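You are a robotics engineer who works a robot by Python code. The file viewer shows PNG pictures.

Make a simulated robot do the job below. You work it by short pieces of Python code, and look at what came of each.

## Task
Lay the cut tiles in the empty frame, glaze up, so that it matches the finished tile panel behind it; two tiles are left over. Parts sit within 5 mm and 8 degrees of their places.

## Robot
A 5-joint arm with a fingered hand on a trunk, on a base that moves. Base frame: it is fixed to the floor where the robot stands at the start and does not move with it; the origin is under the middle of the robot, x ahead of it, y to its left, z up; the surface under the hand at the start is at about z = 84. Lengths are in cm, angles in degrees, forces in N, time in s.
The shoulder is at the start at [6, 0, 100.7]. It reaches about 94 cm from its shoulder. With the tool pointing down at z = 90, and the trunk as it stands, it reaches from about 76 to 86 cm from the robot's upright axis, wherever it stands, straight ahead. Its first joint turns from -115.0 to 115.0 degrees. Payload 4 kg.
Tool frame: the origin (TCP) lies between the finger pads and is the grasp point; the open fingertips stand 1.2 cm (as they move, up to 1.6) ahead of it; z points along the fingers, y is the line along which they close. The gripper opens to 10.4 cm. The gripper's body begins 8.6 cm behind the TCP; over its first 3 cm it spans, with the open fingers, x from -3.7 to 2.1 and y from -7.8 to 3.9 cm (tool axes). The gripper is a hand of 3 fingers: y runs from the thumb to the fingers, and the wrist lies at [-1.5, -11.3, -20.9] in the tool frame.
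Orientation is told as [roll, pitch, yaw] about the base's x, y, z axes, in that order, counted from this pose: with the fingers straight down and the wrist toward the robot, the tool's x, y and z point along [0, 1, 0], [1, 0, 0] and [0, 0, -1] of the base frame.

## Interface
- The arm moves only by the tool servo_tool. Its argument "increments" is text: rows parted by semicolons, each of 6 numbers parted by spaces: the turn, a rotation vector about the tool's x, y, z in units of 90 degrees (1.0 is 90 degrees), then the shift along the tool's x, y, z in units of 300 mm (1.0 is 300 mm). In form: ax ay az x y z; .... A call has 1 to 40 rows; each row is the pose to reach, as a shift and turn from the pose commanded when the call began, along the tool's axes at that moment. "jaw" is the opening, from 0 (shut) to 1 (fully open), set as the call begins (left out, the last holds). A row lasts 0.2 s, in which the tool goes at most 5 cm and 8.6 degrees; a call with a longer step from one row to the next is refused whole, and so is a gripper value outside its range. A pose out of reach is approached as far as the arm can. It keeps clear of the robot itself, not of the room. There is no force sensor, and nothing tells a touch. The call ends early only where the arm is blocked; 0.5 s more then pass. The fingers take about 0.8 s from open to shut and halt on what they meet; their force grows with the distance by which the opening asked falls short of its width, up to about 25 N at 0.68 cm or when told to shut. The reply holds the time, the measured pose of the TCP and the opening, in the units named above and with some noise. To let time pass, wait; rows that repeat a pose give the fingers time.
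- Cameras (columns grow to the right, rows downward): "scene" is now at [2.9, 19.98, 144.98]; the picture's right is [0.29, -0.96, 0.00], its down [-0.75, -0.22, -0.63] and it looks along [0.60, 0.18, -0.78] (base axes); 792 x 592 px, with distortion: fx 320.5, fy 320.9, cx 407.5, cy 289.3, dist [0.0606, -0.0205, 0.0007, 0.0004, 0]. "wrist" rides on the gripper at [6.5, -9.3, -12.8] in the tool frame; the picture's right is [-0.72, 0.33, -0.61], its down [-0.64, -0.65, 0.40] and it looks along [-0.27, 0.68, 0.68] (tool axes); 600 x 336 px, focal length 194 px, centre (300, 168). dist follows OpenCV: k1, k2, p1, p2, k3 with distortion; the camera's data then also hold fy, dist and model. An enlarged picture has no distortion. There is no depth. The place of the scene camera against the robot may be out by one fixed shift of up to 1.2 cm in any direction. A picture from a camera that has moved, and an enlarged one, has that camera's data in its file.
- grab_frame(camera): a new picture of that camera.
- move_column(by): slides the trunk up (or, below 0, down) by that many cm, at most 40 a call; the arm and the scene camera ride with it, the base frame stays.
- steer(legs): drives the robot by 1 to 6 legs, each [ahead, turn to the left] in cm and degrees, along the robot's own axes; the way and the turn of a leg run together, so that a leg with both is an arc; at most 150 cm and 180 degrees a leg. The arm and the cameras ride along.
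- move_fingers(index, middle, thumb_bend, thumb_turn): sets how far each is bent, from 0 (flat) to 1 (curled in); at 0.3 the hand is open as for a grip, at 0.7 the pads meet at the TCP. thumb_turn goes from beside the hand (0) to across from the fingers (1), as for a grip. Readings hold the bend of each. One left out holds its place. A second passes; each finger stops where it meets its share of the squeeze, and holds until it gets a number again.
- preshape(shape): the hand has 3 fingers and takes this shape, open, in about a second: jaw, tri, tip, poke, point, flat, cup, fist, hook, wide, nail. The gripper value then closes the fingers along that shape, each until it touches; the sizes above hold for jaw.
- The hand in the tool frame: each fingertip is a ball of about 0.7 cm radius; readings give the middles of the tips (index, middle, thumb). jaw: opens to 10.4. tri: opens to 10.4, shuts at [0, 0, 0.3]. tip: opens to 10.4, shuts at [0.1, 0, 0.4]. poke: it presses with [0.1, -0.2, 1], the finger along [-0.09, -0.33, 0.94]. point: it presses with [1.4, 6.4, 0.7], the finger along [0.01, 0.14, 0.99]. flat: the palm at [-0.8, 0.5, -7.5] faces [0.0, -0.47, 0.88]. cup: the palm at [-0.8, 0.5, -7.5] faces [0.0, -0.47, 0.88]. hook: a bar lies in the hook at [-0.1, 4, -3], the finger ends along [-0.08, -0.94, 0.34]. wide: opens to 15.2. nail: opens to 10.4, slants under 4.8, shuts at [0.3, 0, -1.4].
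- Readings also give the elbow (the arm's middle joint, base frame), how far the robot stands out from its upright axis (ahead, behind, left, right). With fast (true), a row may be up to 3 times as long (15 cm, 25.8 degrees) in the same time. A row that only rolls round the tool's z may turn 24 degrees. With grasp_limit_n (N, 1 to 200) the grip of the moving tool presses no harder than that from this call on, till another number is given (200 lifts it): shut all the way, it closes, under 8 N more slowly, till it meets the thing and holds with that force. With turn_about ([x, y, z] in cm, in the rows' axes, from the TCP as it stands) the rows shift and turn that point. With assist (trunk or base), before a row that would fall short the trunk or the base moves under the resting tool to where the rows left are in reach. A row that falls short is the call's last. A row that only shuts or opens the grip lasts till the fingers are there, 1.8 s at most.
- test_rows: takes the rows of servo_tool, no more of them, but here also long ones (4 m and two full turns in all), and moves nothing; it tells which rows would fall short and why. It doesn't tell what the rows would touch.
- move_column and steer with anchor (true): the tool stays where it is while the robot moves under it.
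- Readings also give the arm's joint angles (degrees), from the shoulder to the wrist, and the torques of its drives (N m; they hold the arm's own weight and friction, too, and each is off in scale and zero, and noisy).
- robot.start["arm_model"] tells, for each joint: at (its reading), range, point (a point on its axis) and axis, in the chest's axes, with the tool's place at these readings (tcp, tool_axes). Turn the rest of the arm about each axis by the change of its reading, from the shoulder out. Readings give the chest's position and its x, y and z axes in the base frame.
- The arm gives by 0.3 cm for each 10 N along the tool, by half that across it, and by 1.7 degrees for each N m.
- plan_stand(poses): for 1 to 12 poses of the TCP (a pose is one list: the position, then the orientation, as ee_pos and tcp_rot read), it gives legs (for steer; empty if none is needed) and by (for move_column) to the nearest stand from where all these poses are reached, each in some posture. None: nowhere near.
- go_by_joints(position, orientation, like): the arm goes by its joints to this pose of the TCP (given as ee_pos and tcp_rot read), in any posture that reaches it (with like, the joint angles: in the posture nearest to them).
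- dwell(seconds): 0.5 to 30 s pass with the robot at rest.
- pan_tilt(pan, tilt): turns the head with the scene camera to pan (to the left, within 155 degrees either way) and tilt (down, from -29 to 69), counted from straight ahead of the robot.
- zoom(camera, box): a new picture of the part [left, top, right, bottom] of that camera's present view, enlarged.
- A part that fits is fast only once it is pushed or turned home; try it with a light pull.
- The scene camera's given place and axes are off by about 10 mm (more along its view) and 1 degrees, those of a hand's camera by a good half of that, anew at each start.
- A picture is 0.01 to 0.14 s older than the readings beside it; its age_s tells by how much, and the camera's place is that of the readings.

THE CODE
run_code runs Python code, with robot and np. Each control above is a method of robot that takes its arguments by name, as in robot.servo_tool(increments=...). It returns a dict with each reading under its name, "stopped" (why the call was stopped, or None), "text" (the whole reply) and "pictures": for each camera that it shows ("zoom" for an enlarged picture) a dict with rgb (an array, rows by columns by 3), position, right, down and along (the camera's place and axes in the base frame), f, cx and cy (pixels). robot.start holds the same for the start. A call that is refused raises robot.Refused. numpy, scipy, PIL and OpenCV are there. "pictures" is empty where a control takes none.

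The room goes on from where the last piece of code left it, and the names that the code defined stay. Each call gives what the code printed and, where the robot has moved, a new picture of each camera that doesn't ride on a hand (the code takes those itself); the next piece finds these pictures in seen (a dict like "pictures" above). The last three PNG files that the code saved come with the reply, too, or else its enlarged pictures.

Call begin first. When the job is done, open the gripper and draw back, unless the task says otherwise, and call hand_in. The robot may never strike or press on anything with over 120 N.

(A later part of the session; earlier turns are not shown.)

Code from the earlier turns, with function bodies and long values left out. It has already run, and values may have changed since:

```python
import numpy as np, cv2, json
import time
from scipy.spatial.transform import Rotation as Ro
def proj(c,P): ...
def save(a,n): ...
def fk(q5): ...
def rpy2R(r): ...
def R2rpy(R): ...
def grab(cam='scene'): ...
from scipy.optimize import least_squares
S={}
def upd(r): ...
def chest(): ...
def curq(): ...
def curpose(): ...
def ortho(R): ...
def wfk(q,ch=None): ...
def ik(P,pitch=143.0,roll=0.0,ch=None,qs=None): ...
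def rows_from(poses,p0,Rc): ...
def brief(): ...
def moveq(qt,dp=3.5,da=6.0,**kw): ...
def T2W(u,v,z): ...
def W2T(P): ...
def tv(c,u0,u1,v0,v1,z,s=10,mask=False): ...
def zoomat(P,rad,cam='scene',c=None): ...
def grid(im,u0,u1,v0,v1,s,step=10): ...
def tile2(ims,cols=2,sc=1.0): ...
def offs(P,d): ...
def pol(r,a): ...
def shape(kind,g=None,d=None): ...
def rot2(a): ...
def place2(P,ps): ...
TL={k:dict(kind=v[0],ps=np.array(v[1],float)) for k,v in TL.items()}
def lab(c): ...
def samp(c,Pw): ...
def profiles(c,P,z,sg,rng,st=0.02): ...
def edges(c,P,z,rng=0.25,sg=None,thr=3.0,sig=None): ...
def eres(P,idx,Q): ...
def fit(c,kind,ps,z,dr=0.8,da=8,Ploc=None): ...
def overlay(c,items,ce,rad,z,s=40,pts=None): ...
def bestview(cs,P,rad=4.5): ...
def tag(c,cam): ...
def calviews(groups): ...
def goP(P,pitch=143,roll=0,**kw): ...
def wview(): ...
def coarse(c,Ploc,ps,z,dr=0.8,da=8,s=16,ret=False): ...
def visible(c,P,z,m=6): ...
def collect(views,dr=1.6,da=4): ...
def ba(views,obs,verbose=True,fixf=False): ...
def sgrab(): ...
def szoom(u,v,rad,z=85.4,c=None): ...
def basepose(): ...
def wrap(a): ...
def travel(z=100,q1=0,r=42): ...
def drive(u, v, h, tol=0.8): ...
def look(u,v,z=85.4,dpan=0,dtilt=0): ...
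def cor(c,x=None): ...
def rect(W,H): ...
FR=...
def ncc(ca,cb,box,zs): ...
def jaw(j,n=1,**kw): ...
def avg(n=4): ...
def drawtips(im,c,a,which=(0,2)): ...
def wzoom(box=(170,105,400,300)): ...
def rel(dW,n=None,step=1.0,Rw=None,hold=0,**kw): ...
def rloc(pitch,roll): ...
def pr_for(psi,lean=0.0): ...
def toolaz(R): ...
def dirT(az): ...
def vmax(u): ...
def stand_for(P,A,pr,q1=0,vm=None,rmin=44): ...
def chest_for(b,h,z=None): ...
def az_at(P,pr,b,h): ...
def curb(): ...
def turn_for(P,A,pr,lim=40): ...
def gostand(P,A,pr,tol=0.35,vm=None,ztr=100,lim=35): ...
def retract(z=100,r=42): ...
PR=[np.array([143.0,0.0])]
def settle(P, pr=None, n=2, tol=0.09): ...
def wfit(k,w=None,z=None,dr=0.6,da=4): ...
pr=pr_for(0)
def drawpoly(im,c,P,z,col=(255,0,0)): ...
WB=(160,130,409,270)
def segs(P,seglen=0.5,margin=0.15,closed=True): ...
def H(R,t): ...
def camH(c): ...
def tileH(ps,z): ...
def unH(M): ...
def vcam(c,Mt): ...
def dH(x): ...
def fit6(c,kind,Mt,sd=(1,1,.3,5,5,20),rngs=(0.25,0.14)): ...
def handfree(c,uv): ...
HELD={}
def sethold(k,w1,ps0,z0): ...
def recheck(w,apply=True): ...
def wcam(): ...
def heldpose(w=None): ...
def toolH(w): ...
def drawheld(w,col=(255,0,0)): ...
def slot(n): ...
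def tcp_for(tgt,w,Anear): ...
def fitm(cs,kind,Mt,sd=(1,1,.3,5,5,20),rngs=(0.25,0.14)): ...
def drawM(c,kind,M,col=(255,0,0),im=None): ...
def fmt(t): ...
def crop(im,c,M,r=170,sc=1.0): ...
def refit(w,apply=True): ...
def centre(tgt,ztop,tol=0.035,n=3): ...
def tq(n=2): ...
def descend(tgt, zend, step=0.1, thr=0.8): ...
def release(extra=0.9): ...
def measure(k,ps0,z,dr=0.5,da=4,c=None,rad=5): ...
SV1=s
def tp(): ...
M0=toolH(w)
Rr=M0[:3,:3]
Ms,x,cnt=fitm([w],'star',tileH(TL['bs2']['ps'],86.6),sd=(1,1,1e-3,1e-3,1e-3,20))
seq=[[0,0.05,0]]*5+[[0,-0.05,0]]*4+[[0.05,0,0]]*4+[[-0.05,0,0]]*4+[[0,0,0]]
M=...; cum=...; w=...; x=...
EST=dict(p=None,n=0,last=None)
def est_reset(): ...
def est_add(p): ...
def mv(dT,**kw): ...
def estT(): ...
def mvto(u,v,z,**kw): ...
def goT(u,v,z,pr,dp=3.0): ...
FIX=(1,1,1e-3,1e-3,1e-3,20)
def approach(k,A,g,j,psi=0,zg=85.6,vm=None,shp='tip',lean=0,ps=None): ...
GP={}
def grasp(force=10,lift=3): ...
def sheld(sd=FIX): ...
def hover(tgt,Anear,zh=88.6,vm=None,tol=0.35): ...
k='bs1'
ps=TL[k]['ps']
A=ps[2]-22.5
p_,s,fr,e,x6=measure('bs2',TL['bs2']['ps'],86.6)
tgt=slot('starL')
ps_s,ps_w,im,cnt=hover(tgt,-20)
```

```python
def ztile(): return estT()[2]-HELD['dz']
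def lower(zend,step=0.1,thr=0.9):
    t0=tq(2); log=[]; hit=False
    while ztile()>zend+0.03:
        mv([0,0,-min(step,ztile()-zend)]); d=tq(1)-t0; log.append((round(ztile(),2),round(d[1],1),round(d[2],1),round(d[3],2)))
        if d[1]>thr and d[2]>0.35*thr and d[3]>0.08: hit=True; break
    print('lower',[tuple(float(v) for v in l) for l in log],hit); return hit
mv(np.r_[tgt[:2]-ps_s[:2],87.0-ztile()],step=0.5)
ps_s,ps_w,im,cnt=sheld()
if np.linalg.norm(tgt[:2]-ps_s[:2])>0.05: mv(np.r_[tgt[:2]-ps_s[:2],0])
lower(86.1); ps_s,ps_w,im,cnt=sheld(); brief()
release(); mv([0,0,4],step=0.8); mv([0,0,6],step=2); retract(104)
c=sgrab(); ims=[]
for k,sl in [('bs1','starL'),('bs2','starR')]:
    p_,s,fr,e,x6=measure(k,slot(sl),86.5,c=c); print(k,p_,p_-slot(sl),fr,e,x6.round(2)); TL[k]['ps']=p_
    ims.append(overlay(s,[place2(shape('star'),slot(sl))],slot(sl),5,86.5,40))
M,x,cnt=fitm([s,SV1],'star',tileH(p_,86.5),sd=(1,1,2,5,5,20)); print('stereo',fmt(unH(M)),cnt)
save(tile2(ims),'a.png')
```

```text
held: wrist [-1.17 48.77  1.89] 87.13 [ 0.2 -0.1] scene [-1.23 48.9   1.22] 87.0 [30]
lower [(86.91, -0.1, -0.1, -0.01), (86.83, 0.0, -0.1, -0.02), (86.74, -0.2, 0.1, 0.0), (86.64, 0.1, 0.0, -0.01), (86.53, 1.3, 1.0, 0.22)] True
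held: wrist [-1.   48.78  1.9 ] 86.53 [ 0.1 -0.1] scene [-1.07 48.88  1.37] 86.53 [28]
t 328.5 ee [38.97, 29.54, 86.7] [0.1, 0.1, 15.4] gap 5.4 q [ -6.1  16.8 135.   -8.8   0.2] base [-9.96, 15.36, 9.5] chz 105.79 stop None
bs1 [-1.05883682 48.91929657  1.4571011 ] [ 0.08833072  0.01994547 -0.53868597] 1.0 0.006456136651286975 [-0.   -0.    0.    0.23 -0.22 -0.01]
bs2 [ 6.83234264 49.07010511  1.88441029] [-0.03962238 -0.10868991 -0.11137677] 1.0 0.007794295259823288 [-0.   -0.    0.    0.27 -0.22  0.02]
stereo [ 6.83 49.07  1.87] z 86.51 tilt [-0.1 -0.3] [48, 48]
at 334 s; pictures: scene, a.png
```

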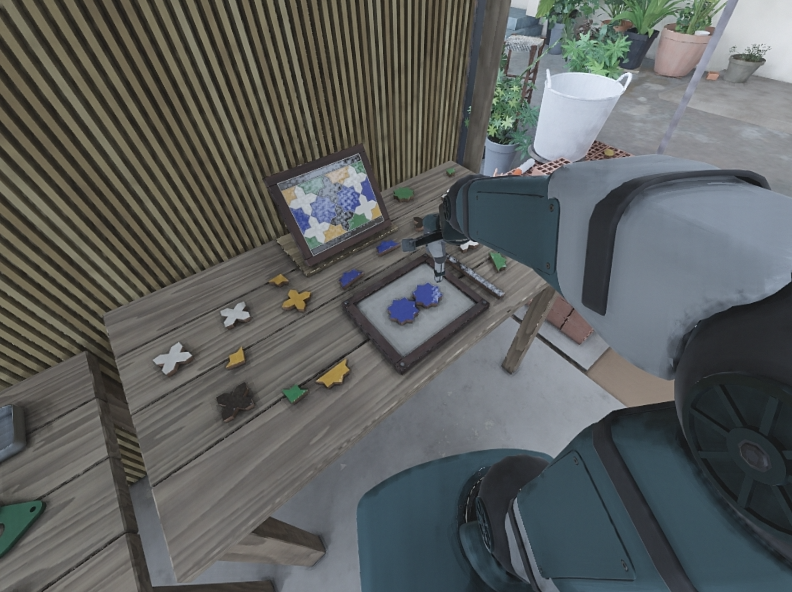

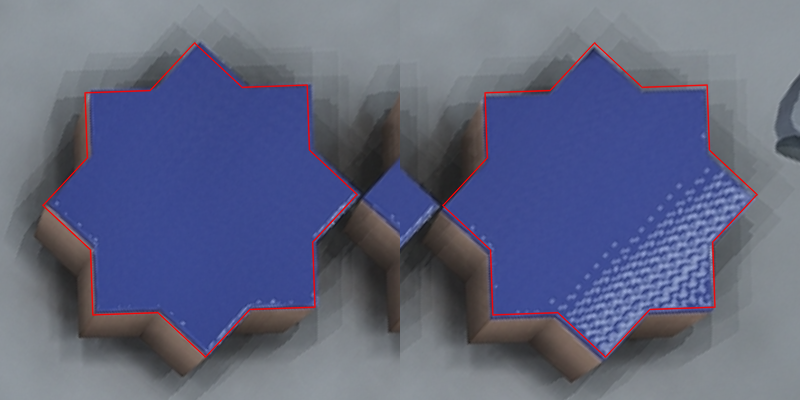

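```python
ZP=86.51; TK=1.4
for k in ('bs1','bs2'): TL[k]['z']=ZP
def aside(q1=60):
    retract(104); q=curq(); q[0]=q1; moveq(q,dp=4.5,da=8)
aside(55); look(25,55); c=sgrab(); ims=[]
for k,g in [('st1',[21.2,48.9,93.5]),('st2',[40.9,56,93])]:
    s=cor(szoom(*g[:2],13,c=c)); p_,E,e=fit(s,'strip',g,85.35,1.2,2); P=place2(shape('strip'),p_)
    r_=eres(P,E[:,0],E[:,1:3]); print(k,p_,[ (i,np.median(r_[E[:,0]==i]).round(3),(E[:,0]==i).sum()) for i in range(4) if (E[:,0]==i).any()])
    TL[k]['ps']=p_
    ims+= [overlay(s,[P],place2([x,0],p_),2.5,85.35,60,E[:,1:3]) for x in (-11,11)]
save(tile2(ims,4),'a.png')
for psi in (-30,-33,-38):
    pr=pr_for(psi); print(psi,pr.round(1),rloc(*pr)[1][:,2].round(2),[stand_for(TL[k]['ps'],TL[k]['ps'][2]-180,pr) for k in ('st1','st2')],[stand_for(slot(n),2,pr) for n in ('sT','sB')])
```

```text
st1 [21.7389711  49.6070649  93.90325951] [(0, np.float64(-0.019), np.int64(22)), (1, np.float64(-0.013), np.int64(3)), (2, np.float64(-0.026), np.int64(21)), (3, np.float64(-0.068), np.int64(3))]
st2 [41.11181986 56.53083975 93.42088886] [(0, np.float64(-0.008), np.int64(18)), (1, np.float64(-0.008), np.int64(3)), (2, np.float64(-0.009), np.int64(21)), (3, np.float64(-0.011), np.int64(3))]
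-30 [136.   38.8] [ 0.22  0.38 -0.9 ] [(array([-47.54959262,  -1.0243944 ]), np.float64(-56.096740494098995), 79.75), (array([-40.07694514,  -1.08878946]), np.float64(-56.579111140529164), 93.5)] [(array([41.84660017,  1.40516698]), np.float64(32.00000000000006), 62.75), (array([32.52958225, -0.45630985]), np.float64(32.00000000000006), 44)]
-33 [134.1  43. ] [ 0.27  0.41 -0.87] [(array([-39.93255087,  -1.07748834]), np.float64(-53.09674049409908), 73.75), (array([-31.04268994,  -1.05411725]), np.float64(-53.57911114052925), 86.25)] [(array([46.42926418,  1.35743   ]), np.float64(34.99999999999997), 65.5), (array([34.71633908,  1.20682032]), np.float64(34.99999999999997), 44)]
-38 [130.2  50.4] [ 0.36  0.46 -0.81] [(array([-29.02630088,  -0.87656728]), np.float64(-48.09674049409902), 65.5), (array([-16.63802929,   0.68751087]), np.float64(-48.57911114052919), 74.25)] [(array([54.69731329,  1.48459863]), np.float64(40.00000000000003), 70.75), (array([40.53216655,  1.34124219]), np.float64(40.00000000000003), 47.75)]
at 338 s; pictures: scene, a.png
```

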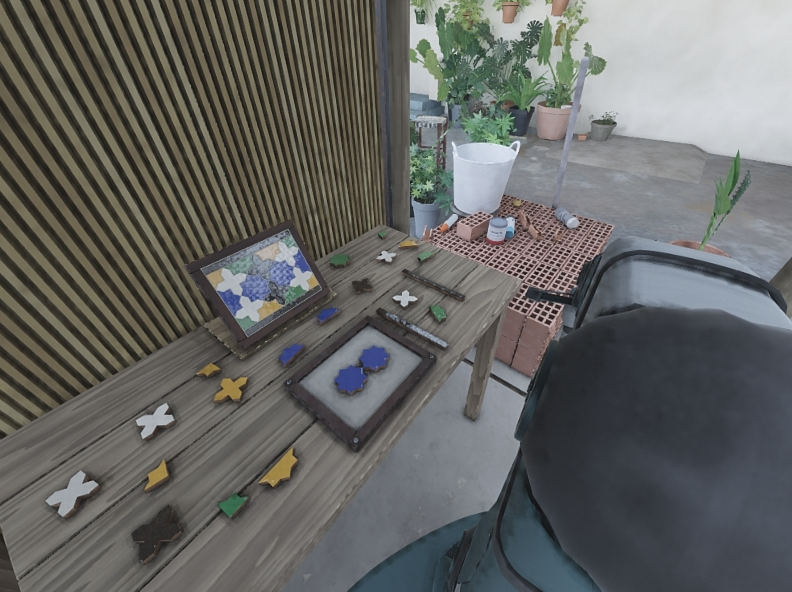

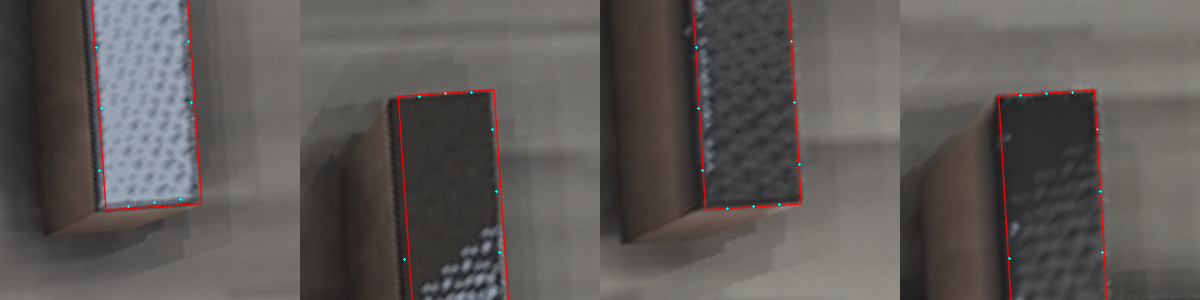

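```python
TL['st1']['ps']=np.array([21.72,49.6,93.65]); TL['st2']['ps']=np.array([41.18,56.53,93.4])
import inspect
def gostand(P,A,pr,tol=0.35,vm=None,ztr=100,lim=30,q1=0):
    b,h,rho=stand_for(P,A,pr,vm=vm,q1=q1)
    if b[0]>41: b,h,rho=stand_for(P,A,pr,vm=vm,q1=-15)
    bc,hc=curb(); dh,e=turn_for(P,A,pr,lim); dist=np.linalg.norm(np.array(P[:2])-bc)
    if abs(e)>0.1 or dist>max(78,rho+6.5) or dist<46:
        if not(-75<b[0]<42.5) or rho>82: raise Exception('bad stand %s %.1f'%(b,rho))
        retract(ztr); drive(b[0],b[1],h)
    for it in range(3):
        b,h=curb()
        if abs(az_at(P,pr,b,h)-A)<tol: break
        dh,e=turn_for(P,A,pr,lim+5)
        if abs(dh)>12: retract(ztr)
        r=upd(robot.steer(legs=[[0,float(dh)]]))
        if r['stopped']: raise Exception(r['text'])
    b,h=curb(); print('stand',b.round(1),round(h,1),'az err',round(az_at(P,pr,b,h)-A,2))
k='st1'; ps=TL[k]['ps']
im=approach(k,ps[2]-180,(0,0),0.3,psi=-30,zg=85.5); brief()
look(*ps[:2]); s=cor(szoom(*ps[:2],10,z=88)); a=avg(1)
save(tile2([im,drawtips(s['rgb'].copy(),s,a)]),'a.png')
```

```text
stand [-47.9  -1. ] -54.1 az err -0.18
wrist sees [-0.03  0.11  0.84] [20] tool az -0.15
t 362.8 ee [52.77, 11.31, 88.78] [25.8, 0.0, -50.5] gap 3.01 q [ 2.6 60.7 55.4 20.  38.6] base [-29.05, 38.48, -18.1] chz 105.7 stop None
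at 364 s; pictures: scene, a.png
```

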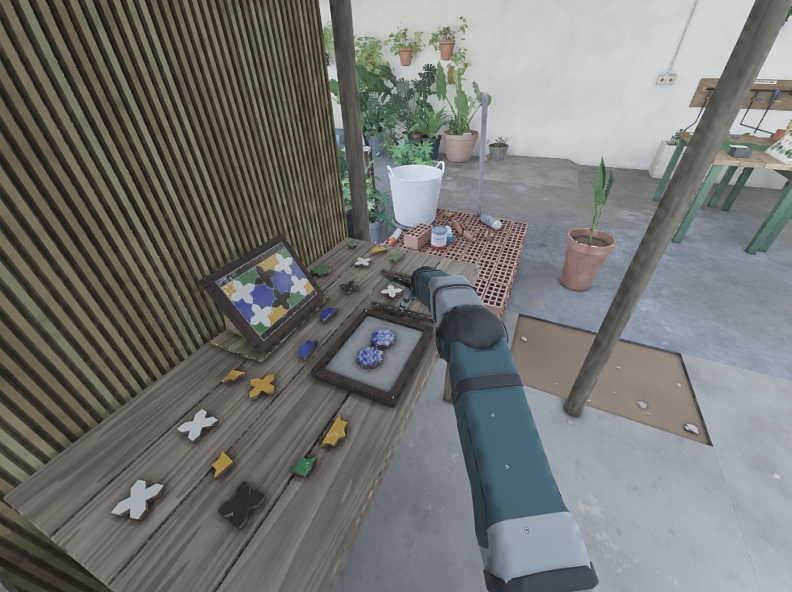

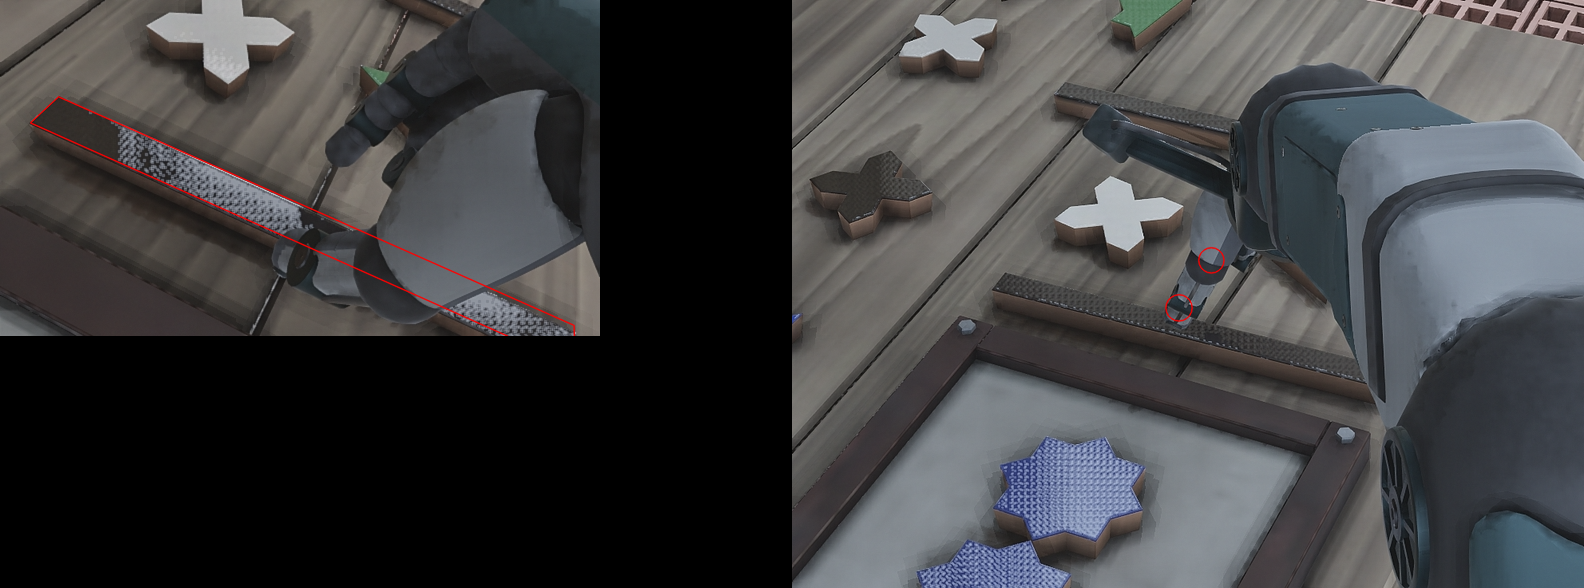

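```python
im=grasp(force=15,lift=3); brief()
s=cor(szoom(*ps[:2],13,z=88))
w=cor(wzoom(WB)); M0=camH(w)@HELD['T']; M,x,cnt=fitm([s,w],'strip',M0); print(fmt(unH(M0)),fmt(unH(M)),cnt)
save(im,'a.png'); save(drawM(s,'strip',M0),'b.png')
```

```text
closed gap 1.05 z 85.46 moved [ 0.12 -0.03  1.78] [21] tips [0.06, 1.17, 0.41] [-0.04, -1.32, 0.22]
refit [0.17 0.03 0.25] [18] free [-0.54  0.02  0.03 -0.68 -3.25  1.74] [22]
gap 1.0
t 374.3 ee [52.7, 11.46, 88.52] [25.7, -0.1, -50.5] gap 1.0 q [ 2.5 61.  55.3 19.8 38.7] base [-29.05, 38.48, -18.1] chz 105.7 stop None
[21.67 49.78 95.64] z 88.43 tilt [-0.1 -0. ] [22.57 49.84 99.96] z 87.58 tilt [-6.1 -5.4] [6, 23]
at 375 s; pictures: scene, a.png, b.png
```

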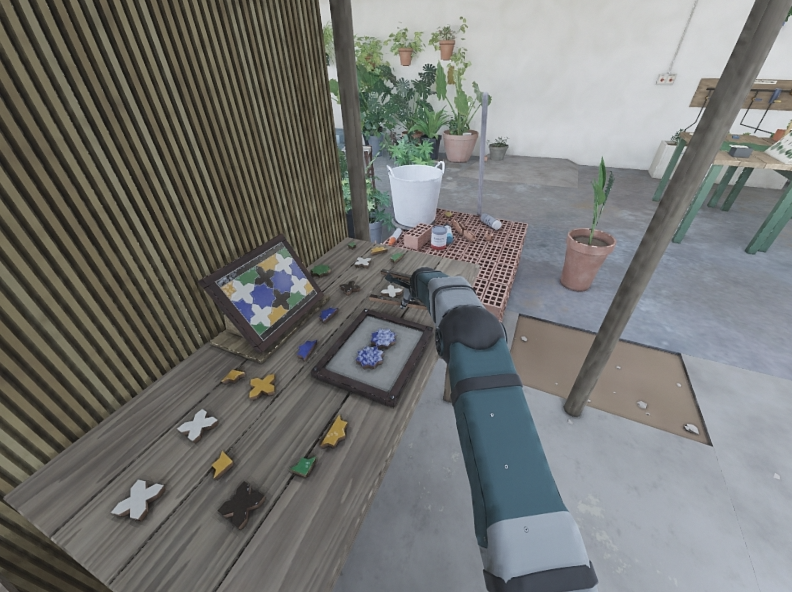

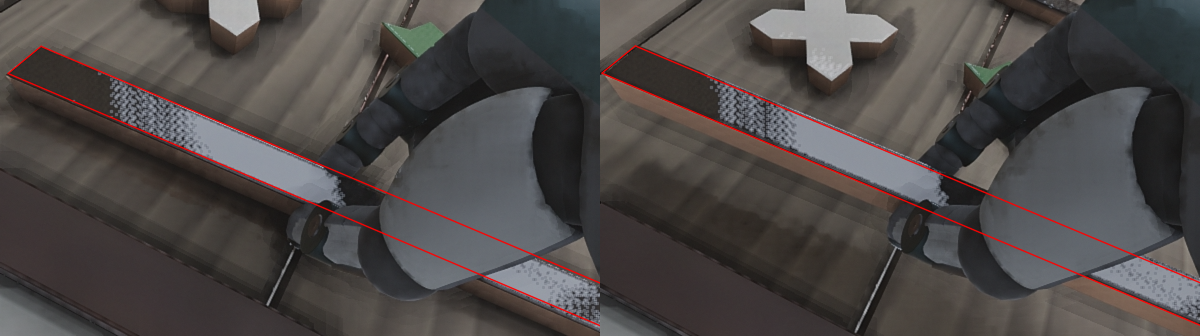

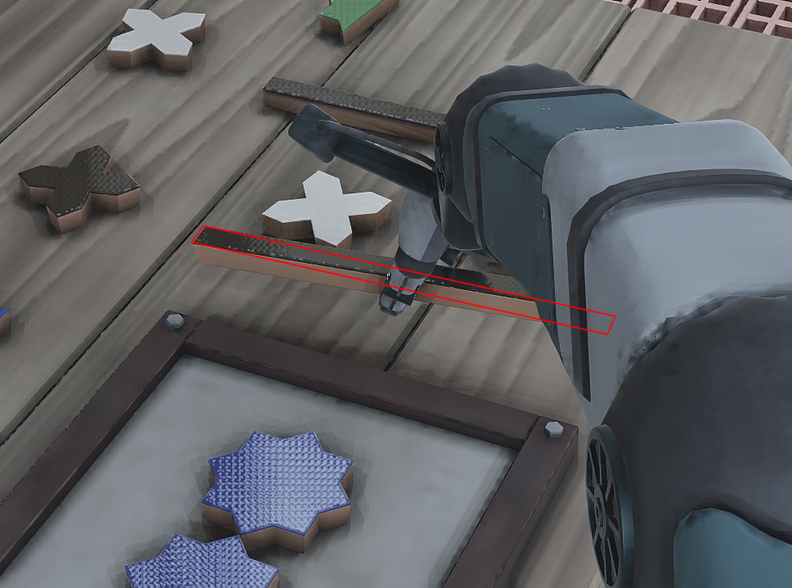

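```python
upd(robot.dwell(seconds=1)); brief()
s=cor(szoom(21.7,52,9,z=88)); w=cor(wzoom((130,110,470,300))); M0=camH(w)@HELD['T']
print(W2T(s['position']),W2T(w['position']),W2T(S['ee_pos']))
a=avg(1)
save(drawtips(drawM(s,'strip',M0),s,a),'a.png'); save(cv2.resize(drawtips(drawM(w,'strip',M0),w,a),None,fx=2,fy=2,interpolation=cv2.INTER_CUBIC),'b.png')
```

```text
t 375.7 ee [52.72, 11.46, 88.47] [25.7, -0.1, -50.5] gap 0.99 q [ 2.5 61.  55.2 19.8 38.7] base [-29.05, 38.48, -18.1] chz 105.7 stop None
[-51.56999048  13.44117911 152.09726258] [ 12.72474255  49.25873503 102.93500689] [21.71670375 49.38739493 88.47      ]
at 376 s; pictures: scene, a.png, b.png
```

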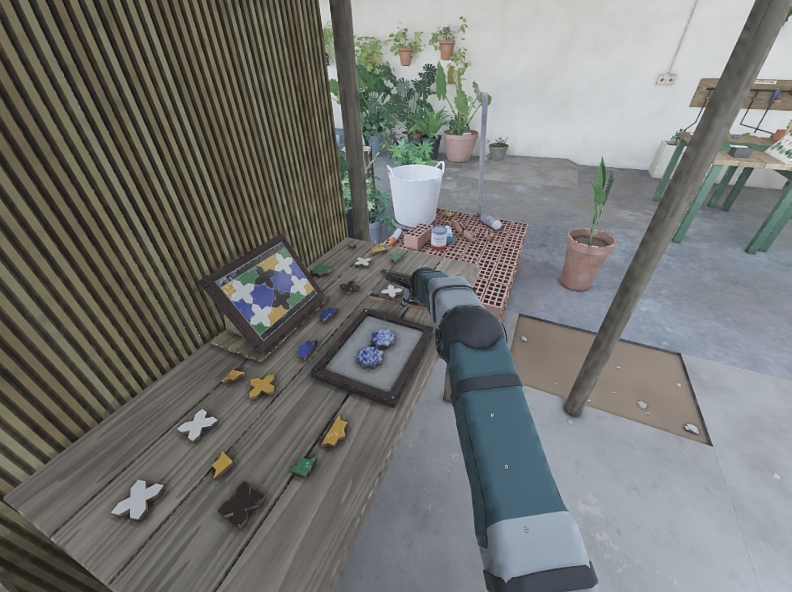

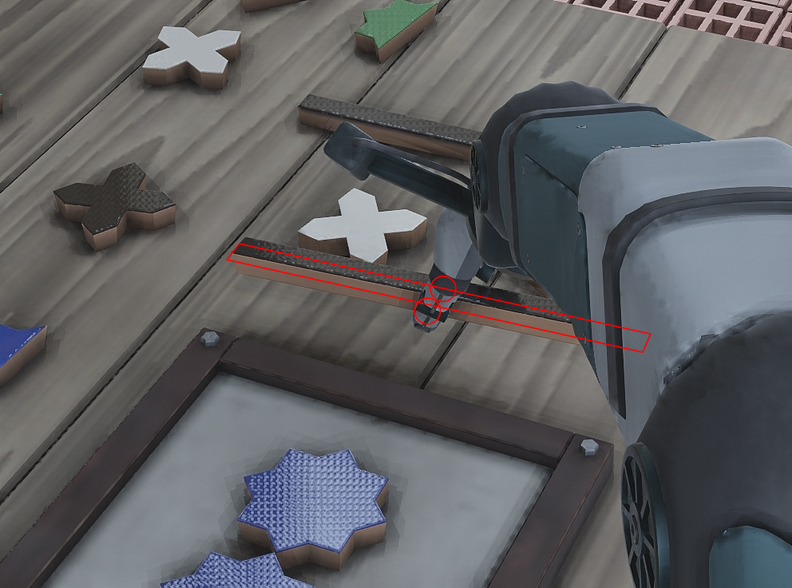

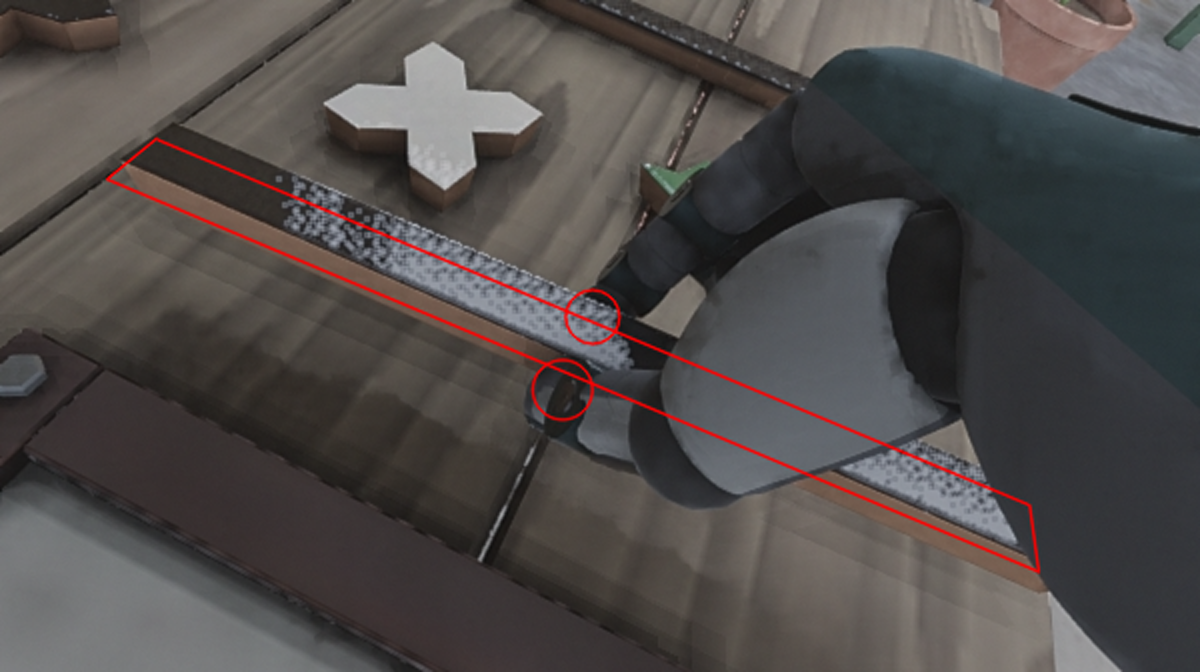

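```python
mv([0,0,85.6-estT()[2]],step=1.0,hold=0)
w1=cor(wzoom((130,110,470,300))); print(S['fingertips'],S['finger_gap'],S['joint torques'])
jaw(0.3,n=2); mv([0,0,4],step=1.0)
w=cor(wzoom((130,110,470,300))); s=cor(szoom(21.7,52,9,z=86))
M,x,cnt=fitm([s,w],'strip',tileH(TL['st1']['ps'],85.35),sd=FIX,rngs=(0.5,0.3,0.2)); print(fmt(unH(M)),cnt)
save(tile2([w1['rgb'],drawM(w,'strip',M)]),'a.png')
```

```text
[[0.1, 1.14, 0.47], [-0.77, -0.24, -5.95], [0.14, -1.19, 0.29]] 0.99 [0.09, -33.39, -0.26, -10.42, -0.02, -0.73, 0.18]
[21.65 49.56 93.55] z 85.35 tilt [ 0. -0.] [31, 9]
at 380 s; pictures: scene, a.png
```

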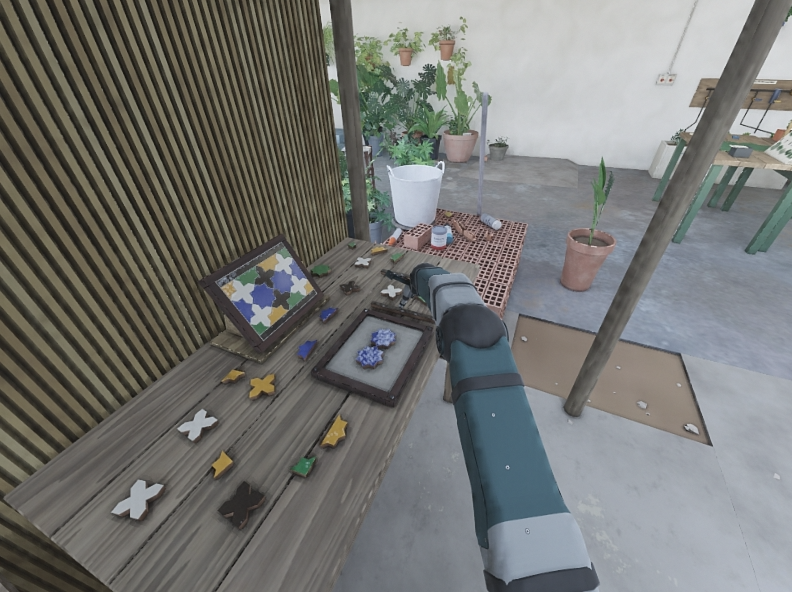

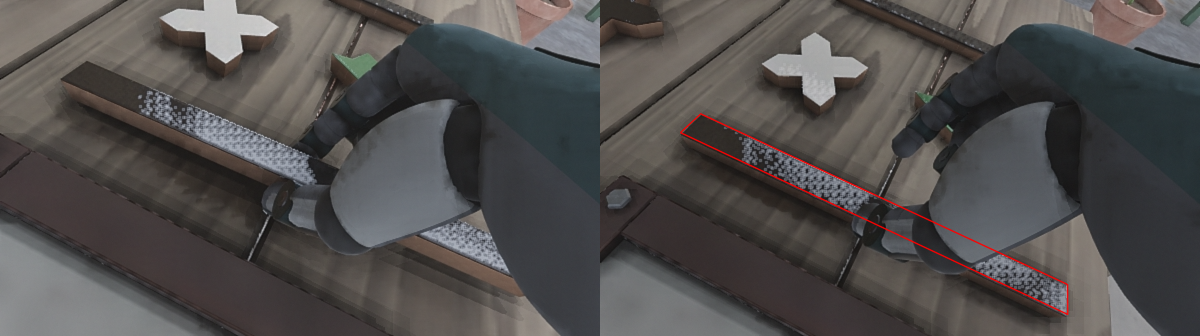

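```python
TL['st1']['ps']=unH(M)[0]; ps=TL['st1']['ps']
GP['P']=GP['P']+[-0.05,0]
im=grasp(force=6,lift=2); T0=HELD['T'].copy()
WB2=(130,110,470,300)
ims=[]
for i in range(3):
    upd(robot.dwell(seconds=2)); w=cor(wzoom(WB2)); s=cor(szoom(21.7,52,9,z=88))
    M0=camH(w)@HELD['T']; M,x,cnt=fitm([s,w],'strip',M0,sd=(1,1,1,5,5,5),rngs=(0.3,0.2,0.14)); print(S['time'],x.round(2),cnt,S['finger_gap'])
    if i!=1: ims.append(drawM(w,'strip',M0))
save(np.vstack([im,tile2(ims)]),'a.png'); save(drawM(s,'strip',M0)[150:450,150:700],'b.png')
```

```text
closed gap 1.05 z 85.46 moved [0.13 0.11 0.4 ] [20] tips [0.1, 1.12, 0.35] [-0.06, -1.51, 0.27]
refit [-0.11  0.01  0.89] [19] free [-0.74 -0.01 -0.    1.93 -4.83  3.22] [19]
gap 1.04
391.5 [ 0.1  -0.04 -0.12 -4.46 -0.16  0.04] [36, 20] 1.04
393.5 [ 0.1  -0.04 -0.12 -4.48 -0.13  0.02] [36, 19] 1.04
395.5 [ 0.1  -0.04 -0.13 -4.47 -0.15  0.04] [36, 21] 1.04
at 396 s; pictures: scene, a.png, b.png
```

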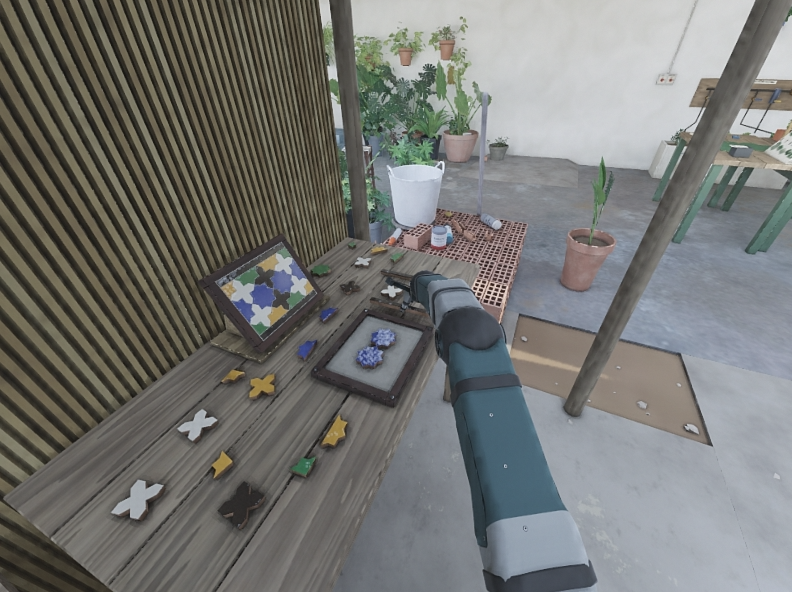

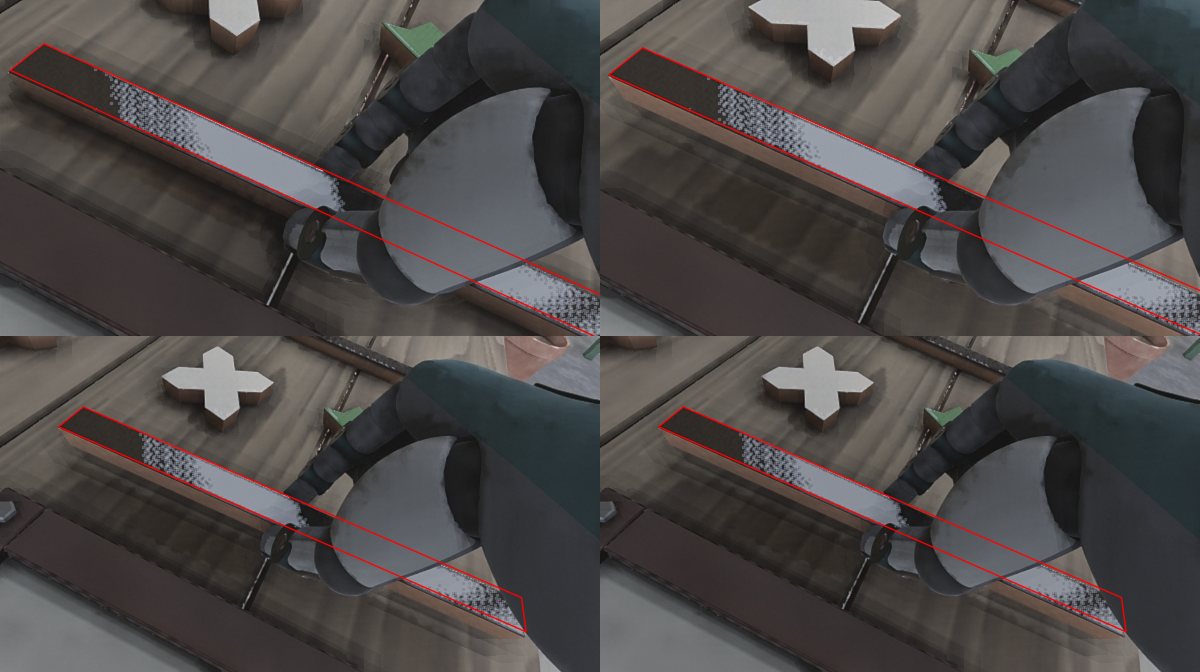

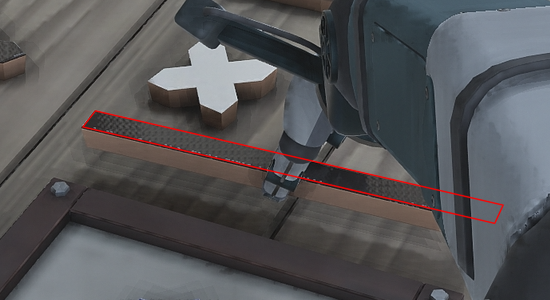

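```python
tgt=slot('sT'); tgt[:2]+=rot2(FR[2])@[0,0.05]
ps_s,ps_w,im,cnt=hover(tgt,0,zh=88.3); print(tgt); brief()
s=cor(szoom(*tgt[:2],14,z=87)); w=cor(wzoom(WB2)); M0=camH(w)@HELD['T']
M,x,cnt=fitm([s,w],'strip',M0,sd=(1,1,.2,3,3,5),rngs=(0.3,0.2,0.14)); print(fmt(unH(M)),cnt)
save(tile2([drawM(s,'strip',M),drawM(w,'strip',M)]),'a.png')
```

```text
to [ 2.74 58.1 ] 0.7
stand [39.7  2.8] 29.8 az err 0.25
refit [-0.    0.19  1.09] [5] free [ 0.04 -0.07  0.09 -3.23  2.4   1.56] [19]
held: wrist [   2.68   57.79 -176.6 ] 88.37 [-0.  -0.2] scene [   2.53   57.85 -177.76] 88.34 [20]
[ 2.5511733  57.97023205  1.99578706]
t 420.6 ee [48.72, 31.91, 88.53] [25.6, -0.2, 37.0] gap 1.2 q [ -1.   31.6 111.4  -7.2  38.5] base [25.63, -30.56, 66.1] chz 105.85 stop None
[   2.53   57.75 -177.01] z 88.40 tilt [ 0.9 -3.5] [21, 6]
at 421 s; pictures: scene, a.png
```

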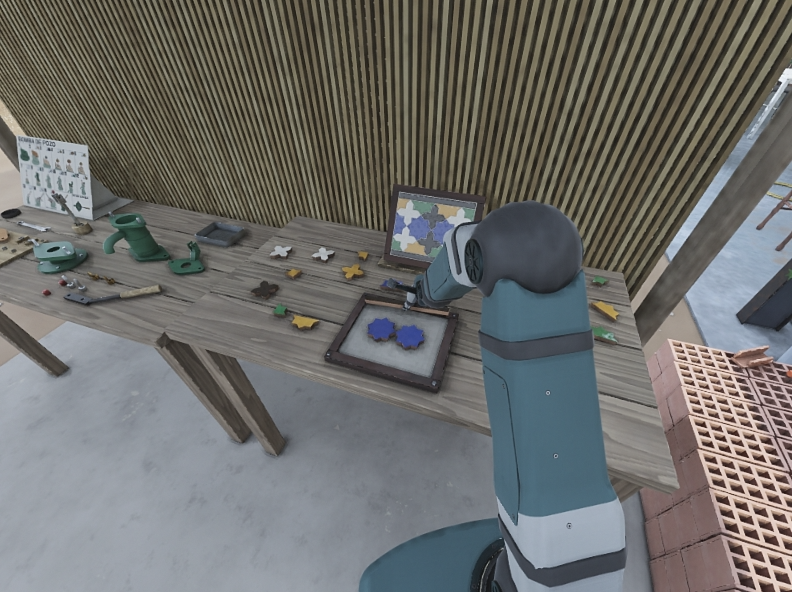

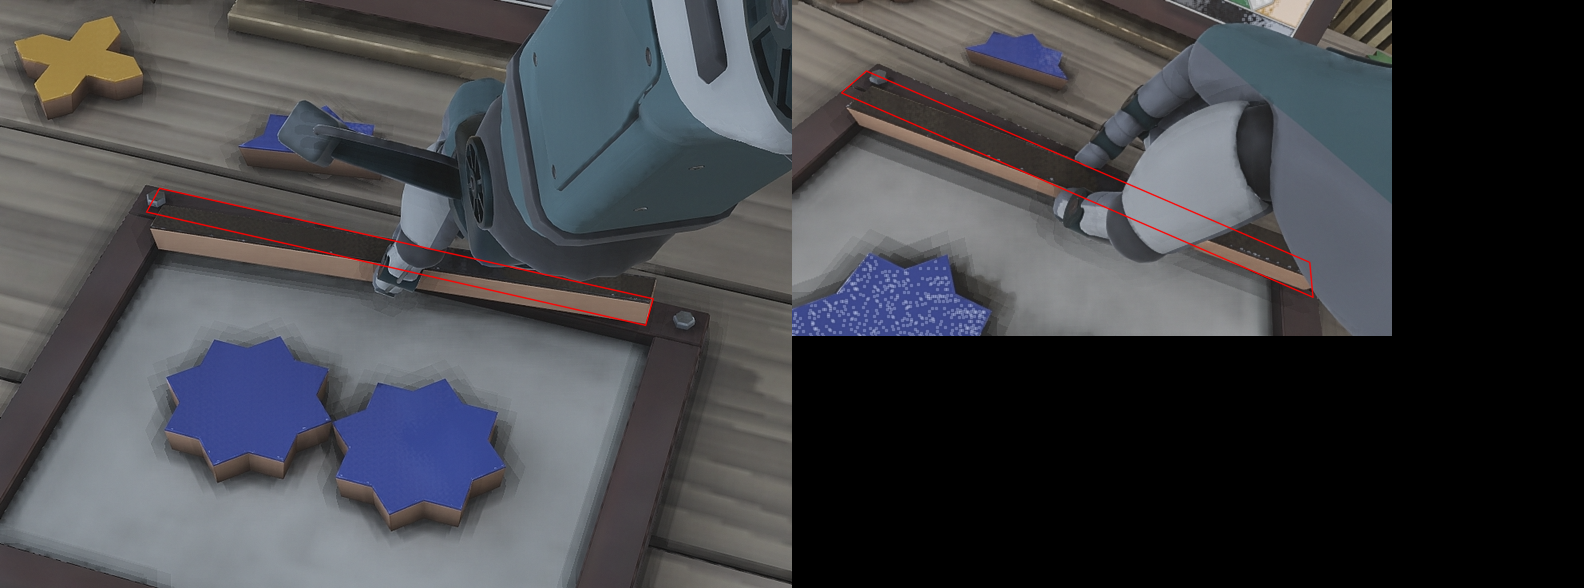

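```python
Ps=shape('strip'); print(Ps)
# local +x is at the left end, local +y is the near side
pts=[(s,[11.95,0.8,0],(153,228)),(s,[11.95,-0.8,0],(165,207)),(s,[-11.95,0.8,0],(648,303)),(s,[-11.95,-0.8,0],(654,278)),(s,[11.78,0.63,-1.4],(157,250)),(s,[-11.78,0.63,-1.4],(646,323)),(w,[11.95,0.8,0],(57,108)),(w,[11.95,-0.8,0],(73,88)),(w,[11.78,.63,-1.4],(61,124))]
def f(x):
    Mx=M0@dH(x); return np.concatenate([proj(c,Mx[:3,:3]@np.array(P)+Mx[:3,3])-uv for c,P,uv in pts]+[x[:3]/0.3,[x[3]/5]])
r_=least_squares(f,np.zeros(6)); M1=M0@dH(r_.x); print(r_.x.round(2),r_.fun.round(1),fmt(unH(M1)))
M,x,cnt=fitm([s,w],'strip',M1,sd=(1,1,.2,3,3,5),rngs=(0.2,0.14)); print(fmt(unH(M)),cnt)
print(S['fingertips'],estT())
save(tile2([drawM(s,'strip',M),drawM(w,'strip',M)]),'a.png')
```

```text
[[-11.95  -0.8 ]
 [ 11.95  -0.8 ]
 [ 11.95   0.8 ]
 [-11.95   0.8 ]]
[ 0.05  0.19  0.3   5.21  4.93 -0.22] [-4.5 -0.5 -3.3  0.3  1.1 -1.   2.1  1.3  0.2 -1.1 -0.5  0.1 -4.6 -0.6
  4.6  0.4  4.8  2.   0.2  0.6  1.   1. ] [   2.64   57.6  -176.62] z 88.67 tilt [-5.2  4.7]
[   2.56   57.84 -176.32] z 88.48 tilt [-4.2 -3.4] [35, 23]
[[0.08, 1.12, 0.47], [-0.88, -0.18, -5.75], [0.01, -1.49, 0.22]] [ 2.75711453 58.12934982 88.44974032]
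at 421 s; pictures: a.png
```

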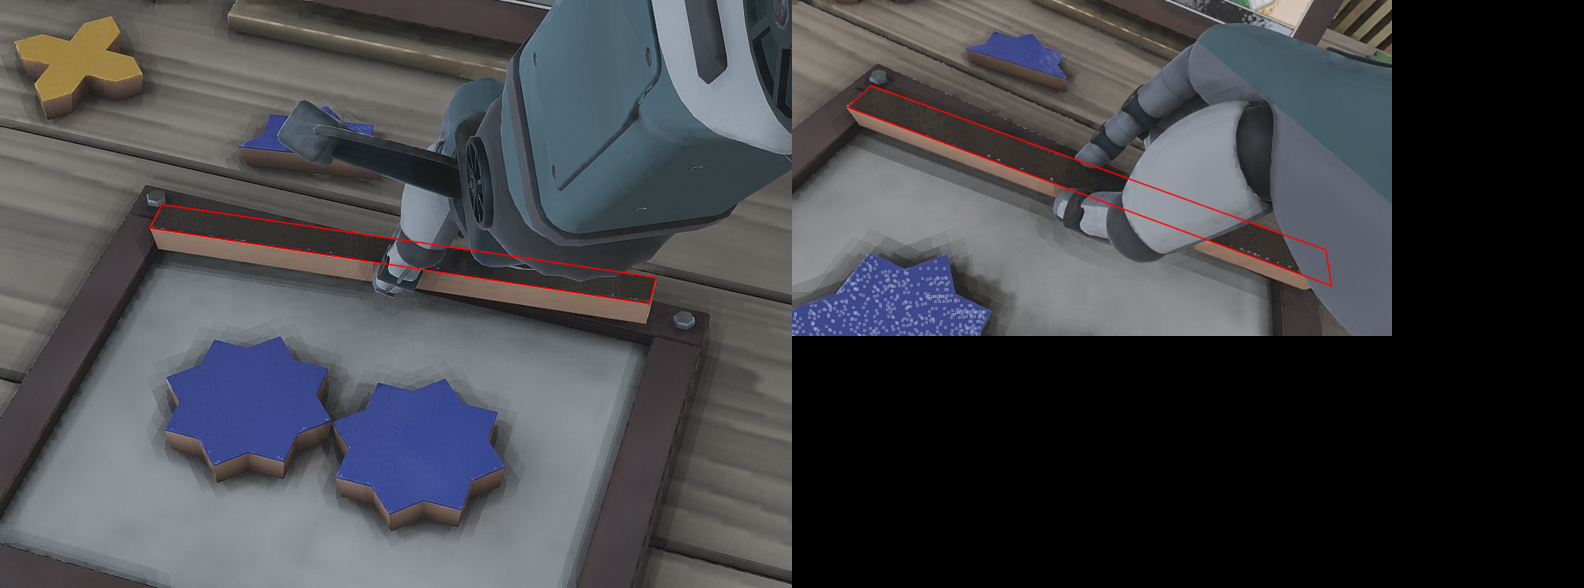

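```python
t2=place2([0,7.0],FR[:3]); cur=np.array([2.60,57.8])
mv(np.r_[t2-cur,0],step=0.6)
mv([0,0,-0.5],step=0.3)
lower(86.45,step=0.15,thr=1.2)
s=cor(szoom(*t2,14,z=86.5)); w=cor(wzoom(WB2))
p_,E,e=fit(s,'strip',[*t2,182],ZP,0.8,4); print(p_,len(E),e)
release(0.6); mv([0,0,3],step=0.8)
s2=cor(szoom(*t2,14,z=86.5)); p_,E,e=fit(s2,'strip',[*t2,182],ZP,0.8,4); print(p_,len(E),e,t2)
TL['st1']['ps']=p_; TL['st1']['z']=ZP
save(tile2([s['rgb'][100:450],drawpoly(s2['rgb'].copy(),s2,place2(shape('strip'),p_),ZP)[100:450]]),'a.png')
```

```text
lower [(87.65, 0.2, -0.1, 0.01), (87.5, 0.3, 0.0, -0.03), (87.36, 0.1, 0.1, -0.02), (87.22, -0.0, -0.0, -0.01), (87.08, -0.0, -0.0, -0.04), (86.94, -0.4, -0.1, -0.05), (86.79, 0.1, -0.0, -0.08), (86.63, -0.4, -0.2, -0.05), (86.49, 0.6, 0.7, 0.06), (86.45, 0.7, 0.5, 0.07)] False
[  2.5358703   56.02920462 183.41552729] 38 0.009437811222098346
[  2.52232005  56.01057823 183.40279689] 36 0.0060166163909220576 [ 2.61861666 56.03482679]
at 437 s; pictures: scene, a.png
```

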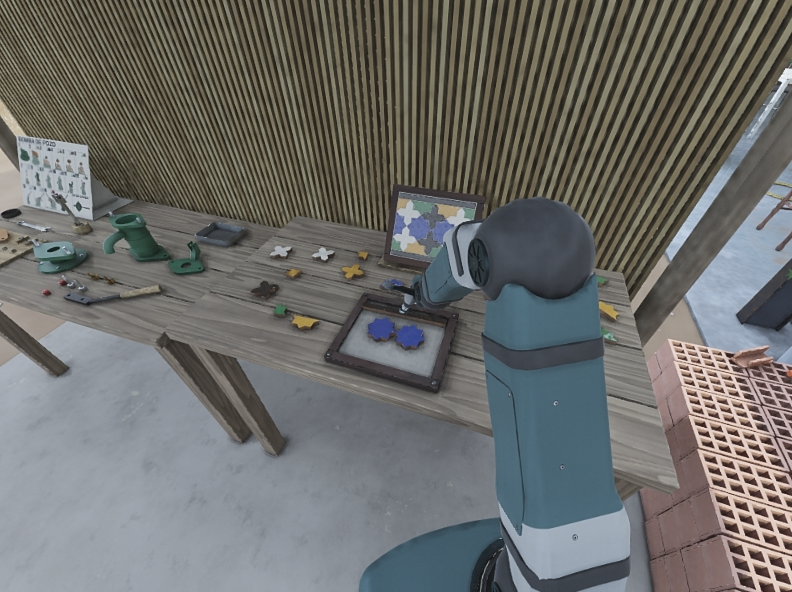

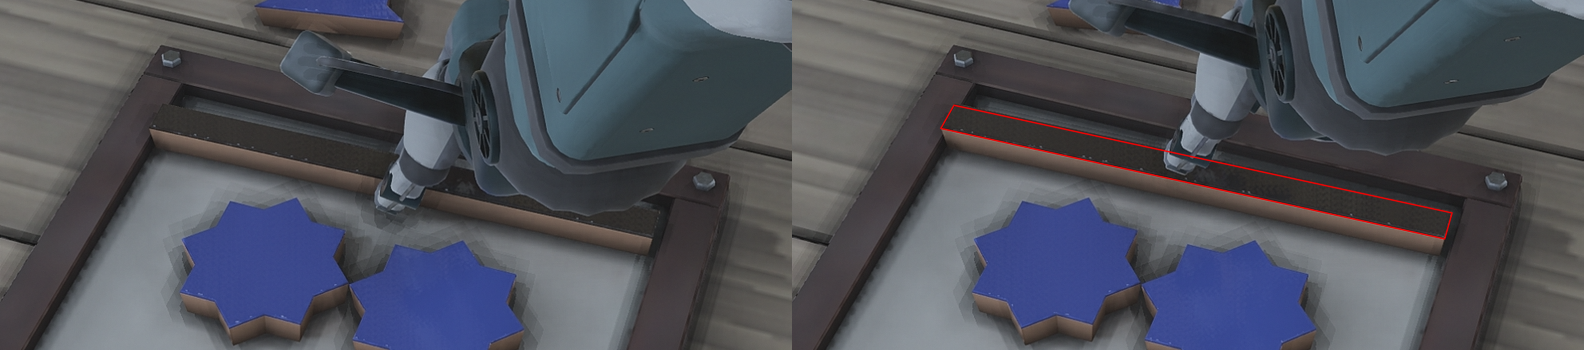

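```python
def F2T(a,b): return place2(np.array([a,b],float),FR[:3])
def T2F(ps): 
    q=rot2(-FR[2])@(np.array(ps[:2])-FR[:2]); return np.r_[q,wrap(ps[2]-FR[2])] if len(ps)>2 else q
def tipoff(i):
    return W2T(curpose()[1]@np.array(S['fingertips'][i]))
jaw(0.7,n=2); off=tipoff(2); print(off)
def tipto(uv,z,off,**kw): return mvto(uv[0]-off[0],uv[1]-off[1],z,**kw)
tipto(F2T(-0.3,4.9),estT()[2],off); tipto(F2T(-0.3,4.9),86.55,off,step=0.6); t0=tq(1)
def mstrip(k,g):
    s=cor(szoom(*g[:2],14,z=86.5)); p_,E,e=fit(s,'strip',g,ZP,0.8,3); TL[k]['ps']=p_; print(k,T2F(p_).round(2),len(E),round(e,3)); return s,p_
tipto(F2T(-0.3,7.0),86.55,off,step=0.2); print(tq(1)-t0)
s,p_=mstrip('st1',[*F2T(0,8.45),182.5])
save(drawpoly(s['rgb'].copy(),s,place2(shape('strip'),p_),ZP)[100:450],'a.png')
```

```text
[-0.01967347 -4.49208202 -0.27823031]
[-0.15 -0.43 -0.23 -0.01 -0.04]
st1 [-9.000e-02  8.440e+00 -1.798e+02] 26 0.003
at 444 s; pictures: scene, a.png
```

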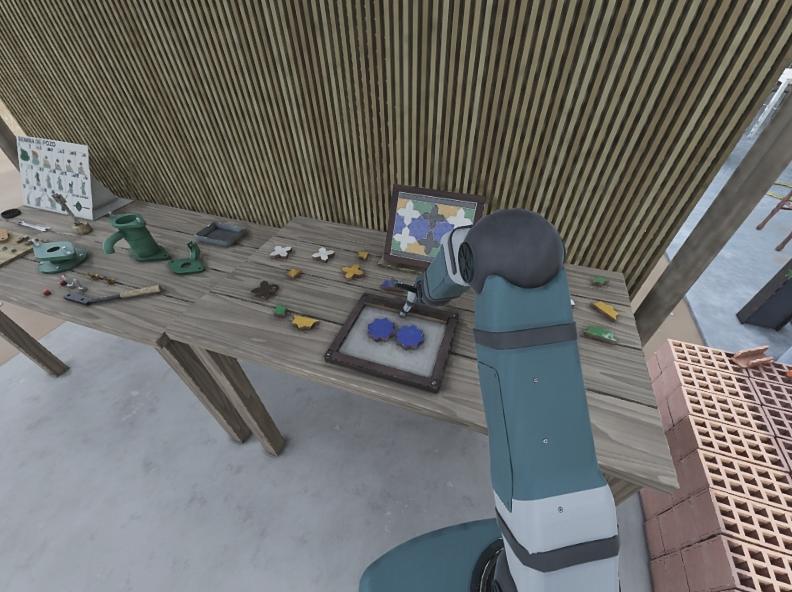

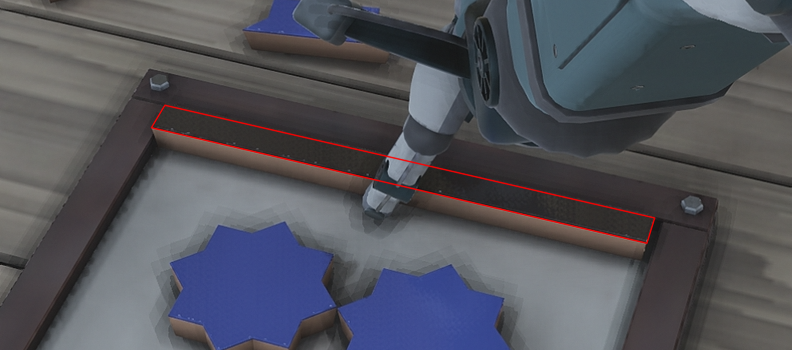

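```python
np.set_printoptions(suppress=True,precision=3)
mv(np.r_[rot2(FR[2])@[0,0.47],0],step=0.12); print(tq(1)-t0)
mv(np.r_[rot2(FR[2])@[0,-0.4],0],step=0.2); mv([0,0,4],step=1); mv([0,0,6],step=2); aside(45)
s,p_=mstrip('st1',[*F2T(0,8.9),182.2])
save(drawpoly(s['rgb'].copy(),s,place2(shape('strip'),p_),ZP)[100:450],'a.png')
for psi in (-35,-36,-37):
    pr=pr_for(psi); print(psi,stand_for(TL['st2']['ps'],TL['st2']['ps'][2]-180,pr),stand_for(F2T(0,-7),2,pr))
```

```text
[-0.11 -0.9  -0.72 -0.04 -0.01]
st1 [  -0.04    8.87 -179.9 ] 26 0.001
-35 (array([-24.782,  -0.309]), np.float64(-51.599999999999994), 81.0) (array([38.156,  1.466]), np.float64(37.0), 47.5)
-36 (array([-22.02,  -0.05]), np.float64(-50.59999999999995), 78.75) (array([39.348,  1.514]), np.float64(38.00000000000004), 48.25)
-37 (array([-19.098,   0.451]), np.float64(-49.60000000000001), 76.25) (array([40.704,  1.396]), np.float64(38.999999999999986), 49.25)
at 454 s; pictures: scene, a.png
```

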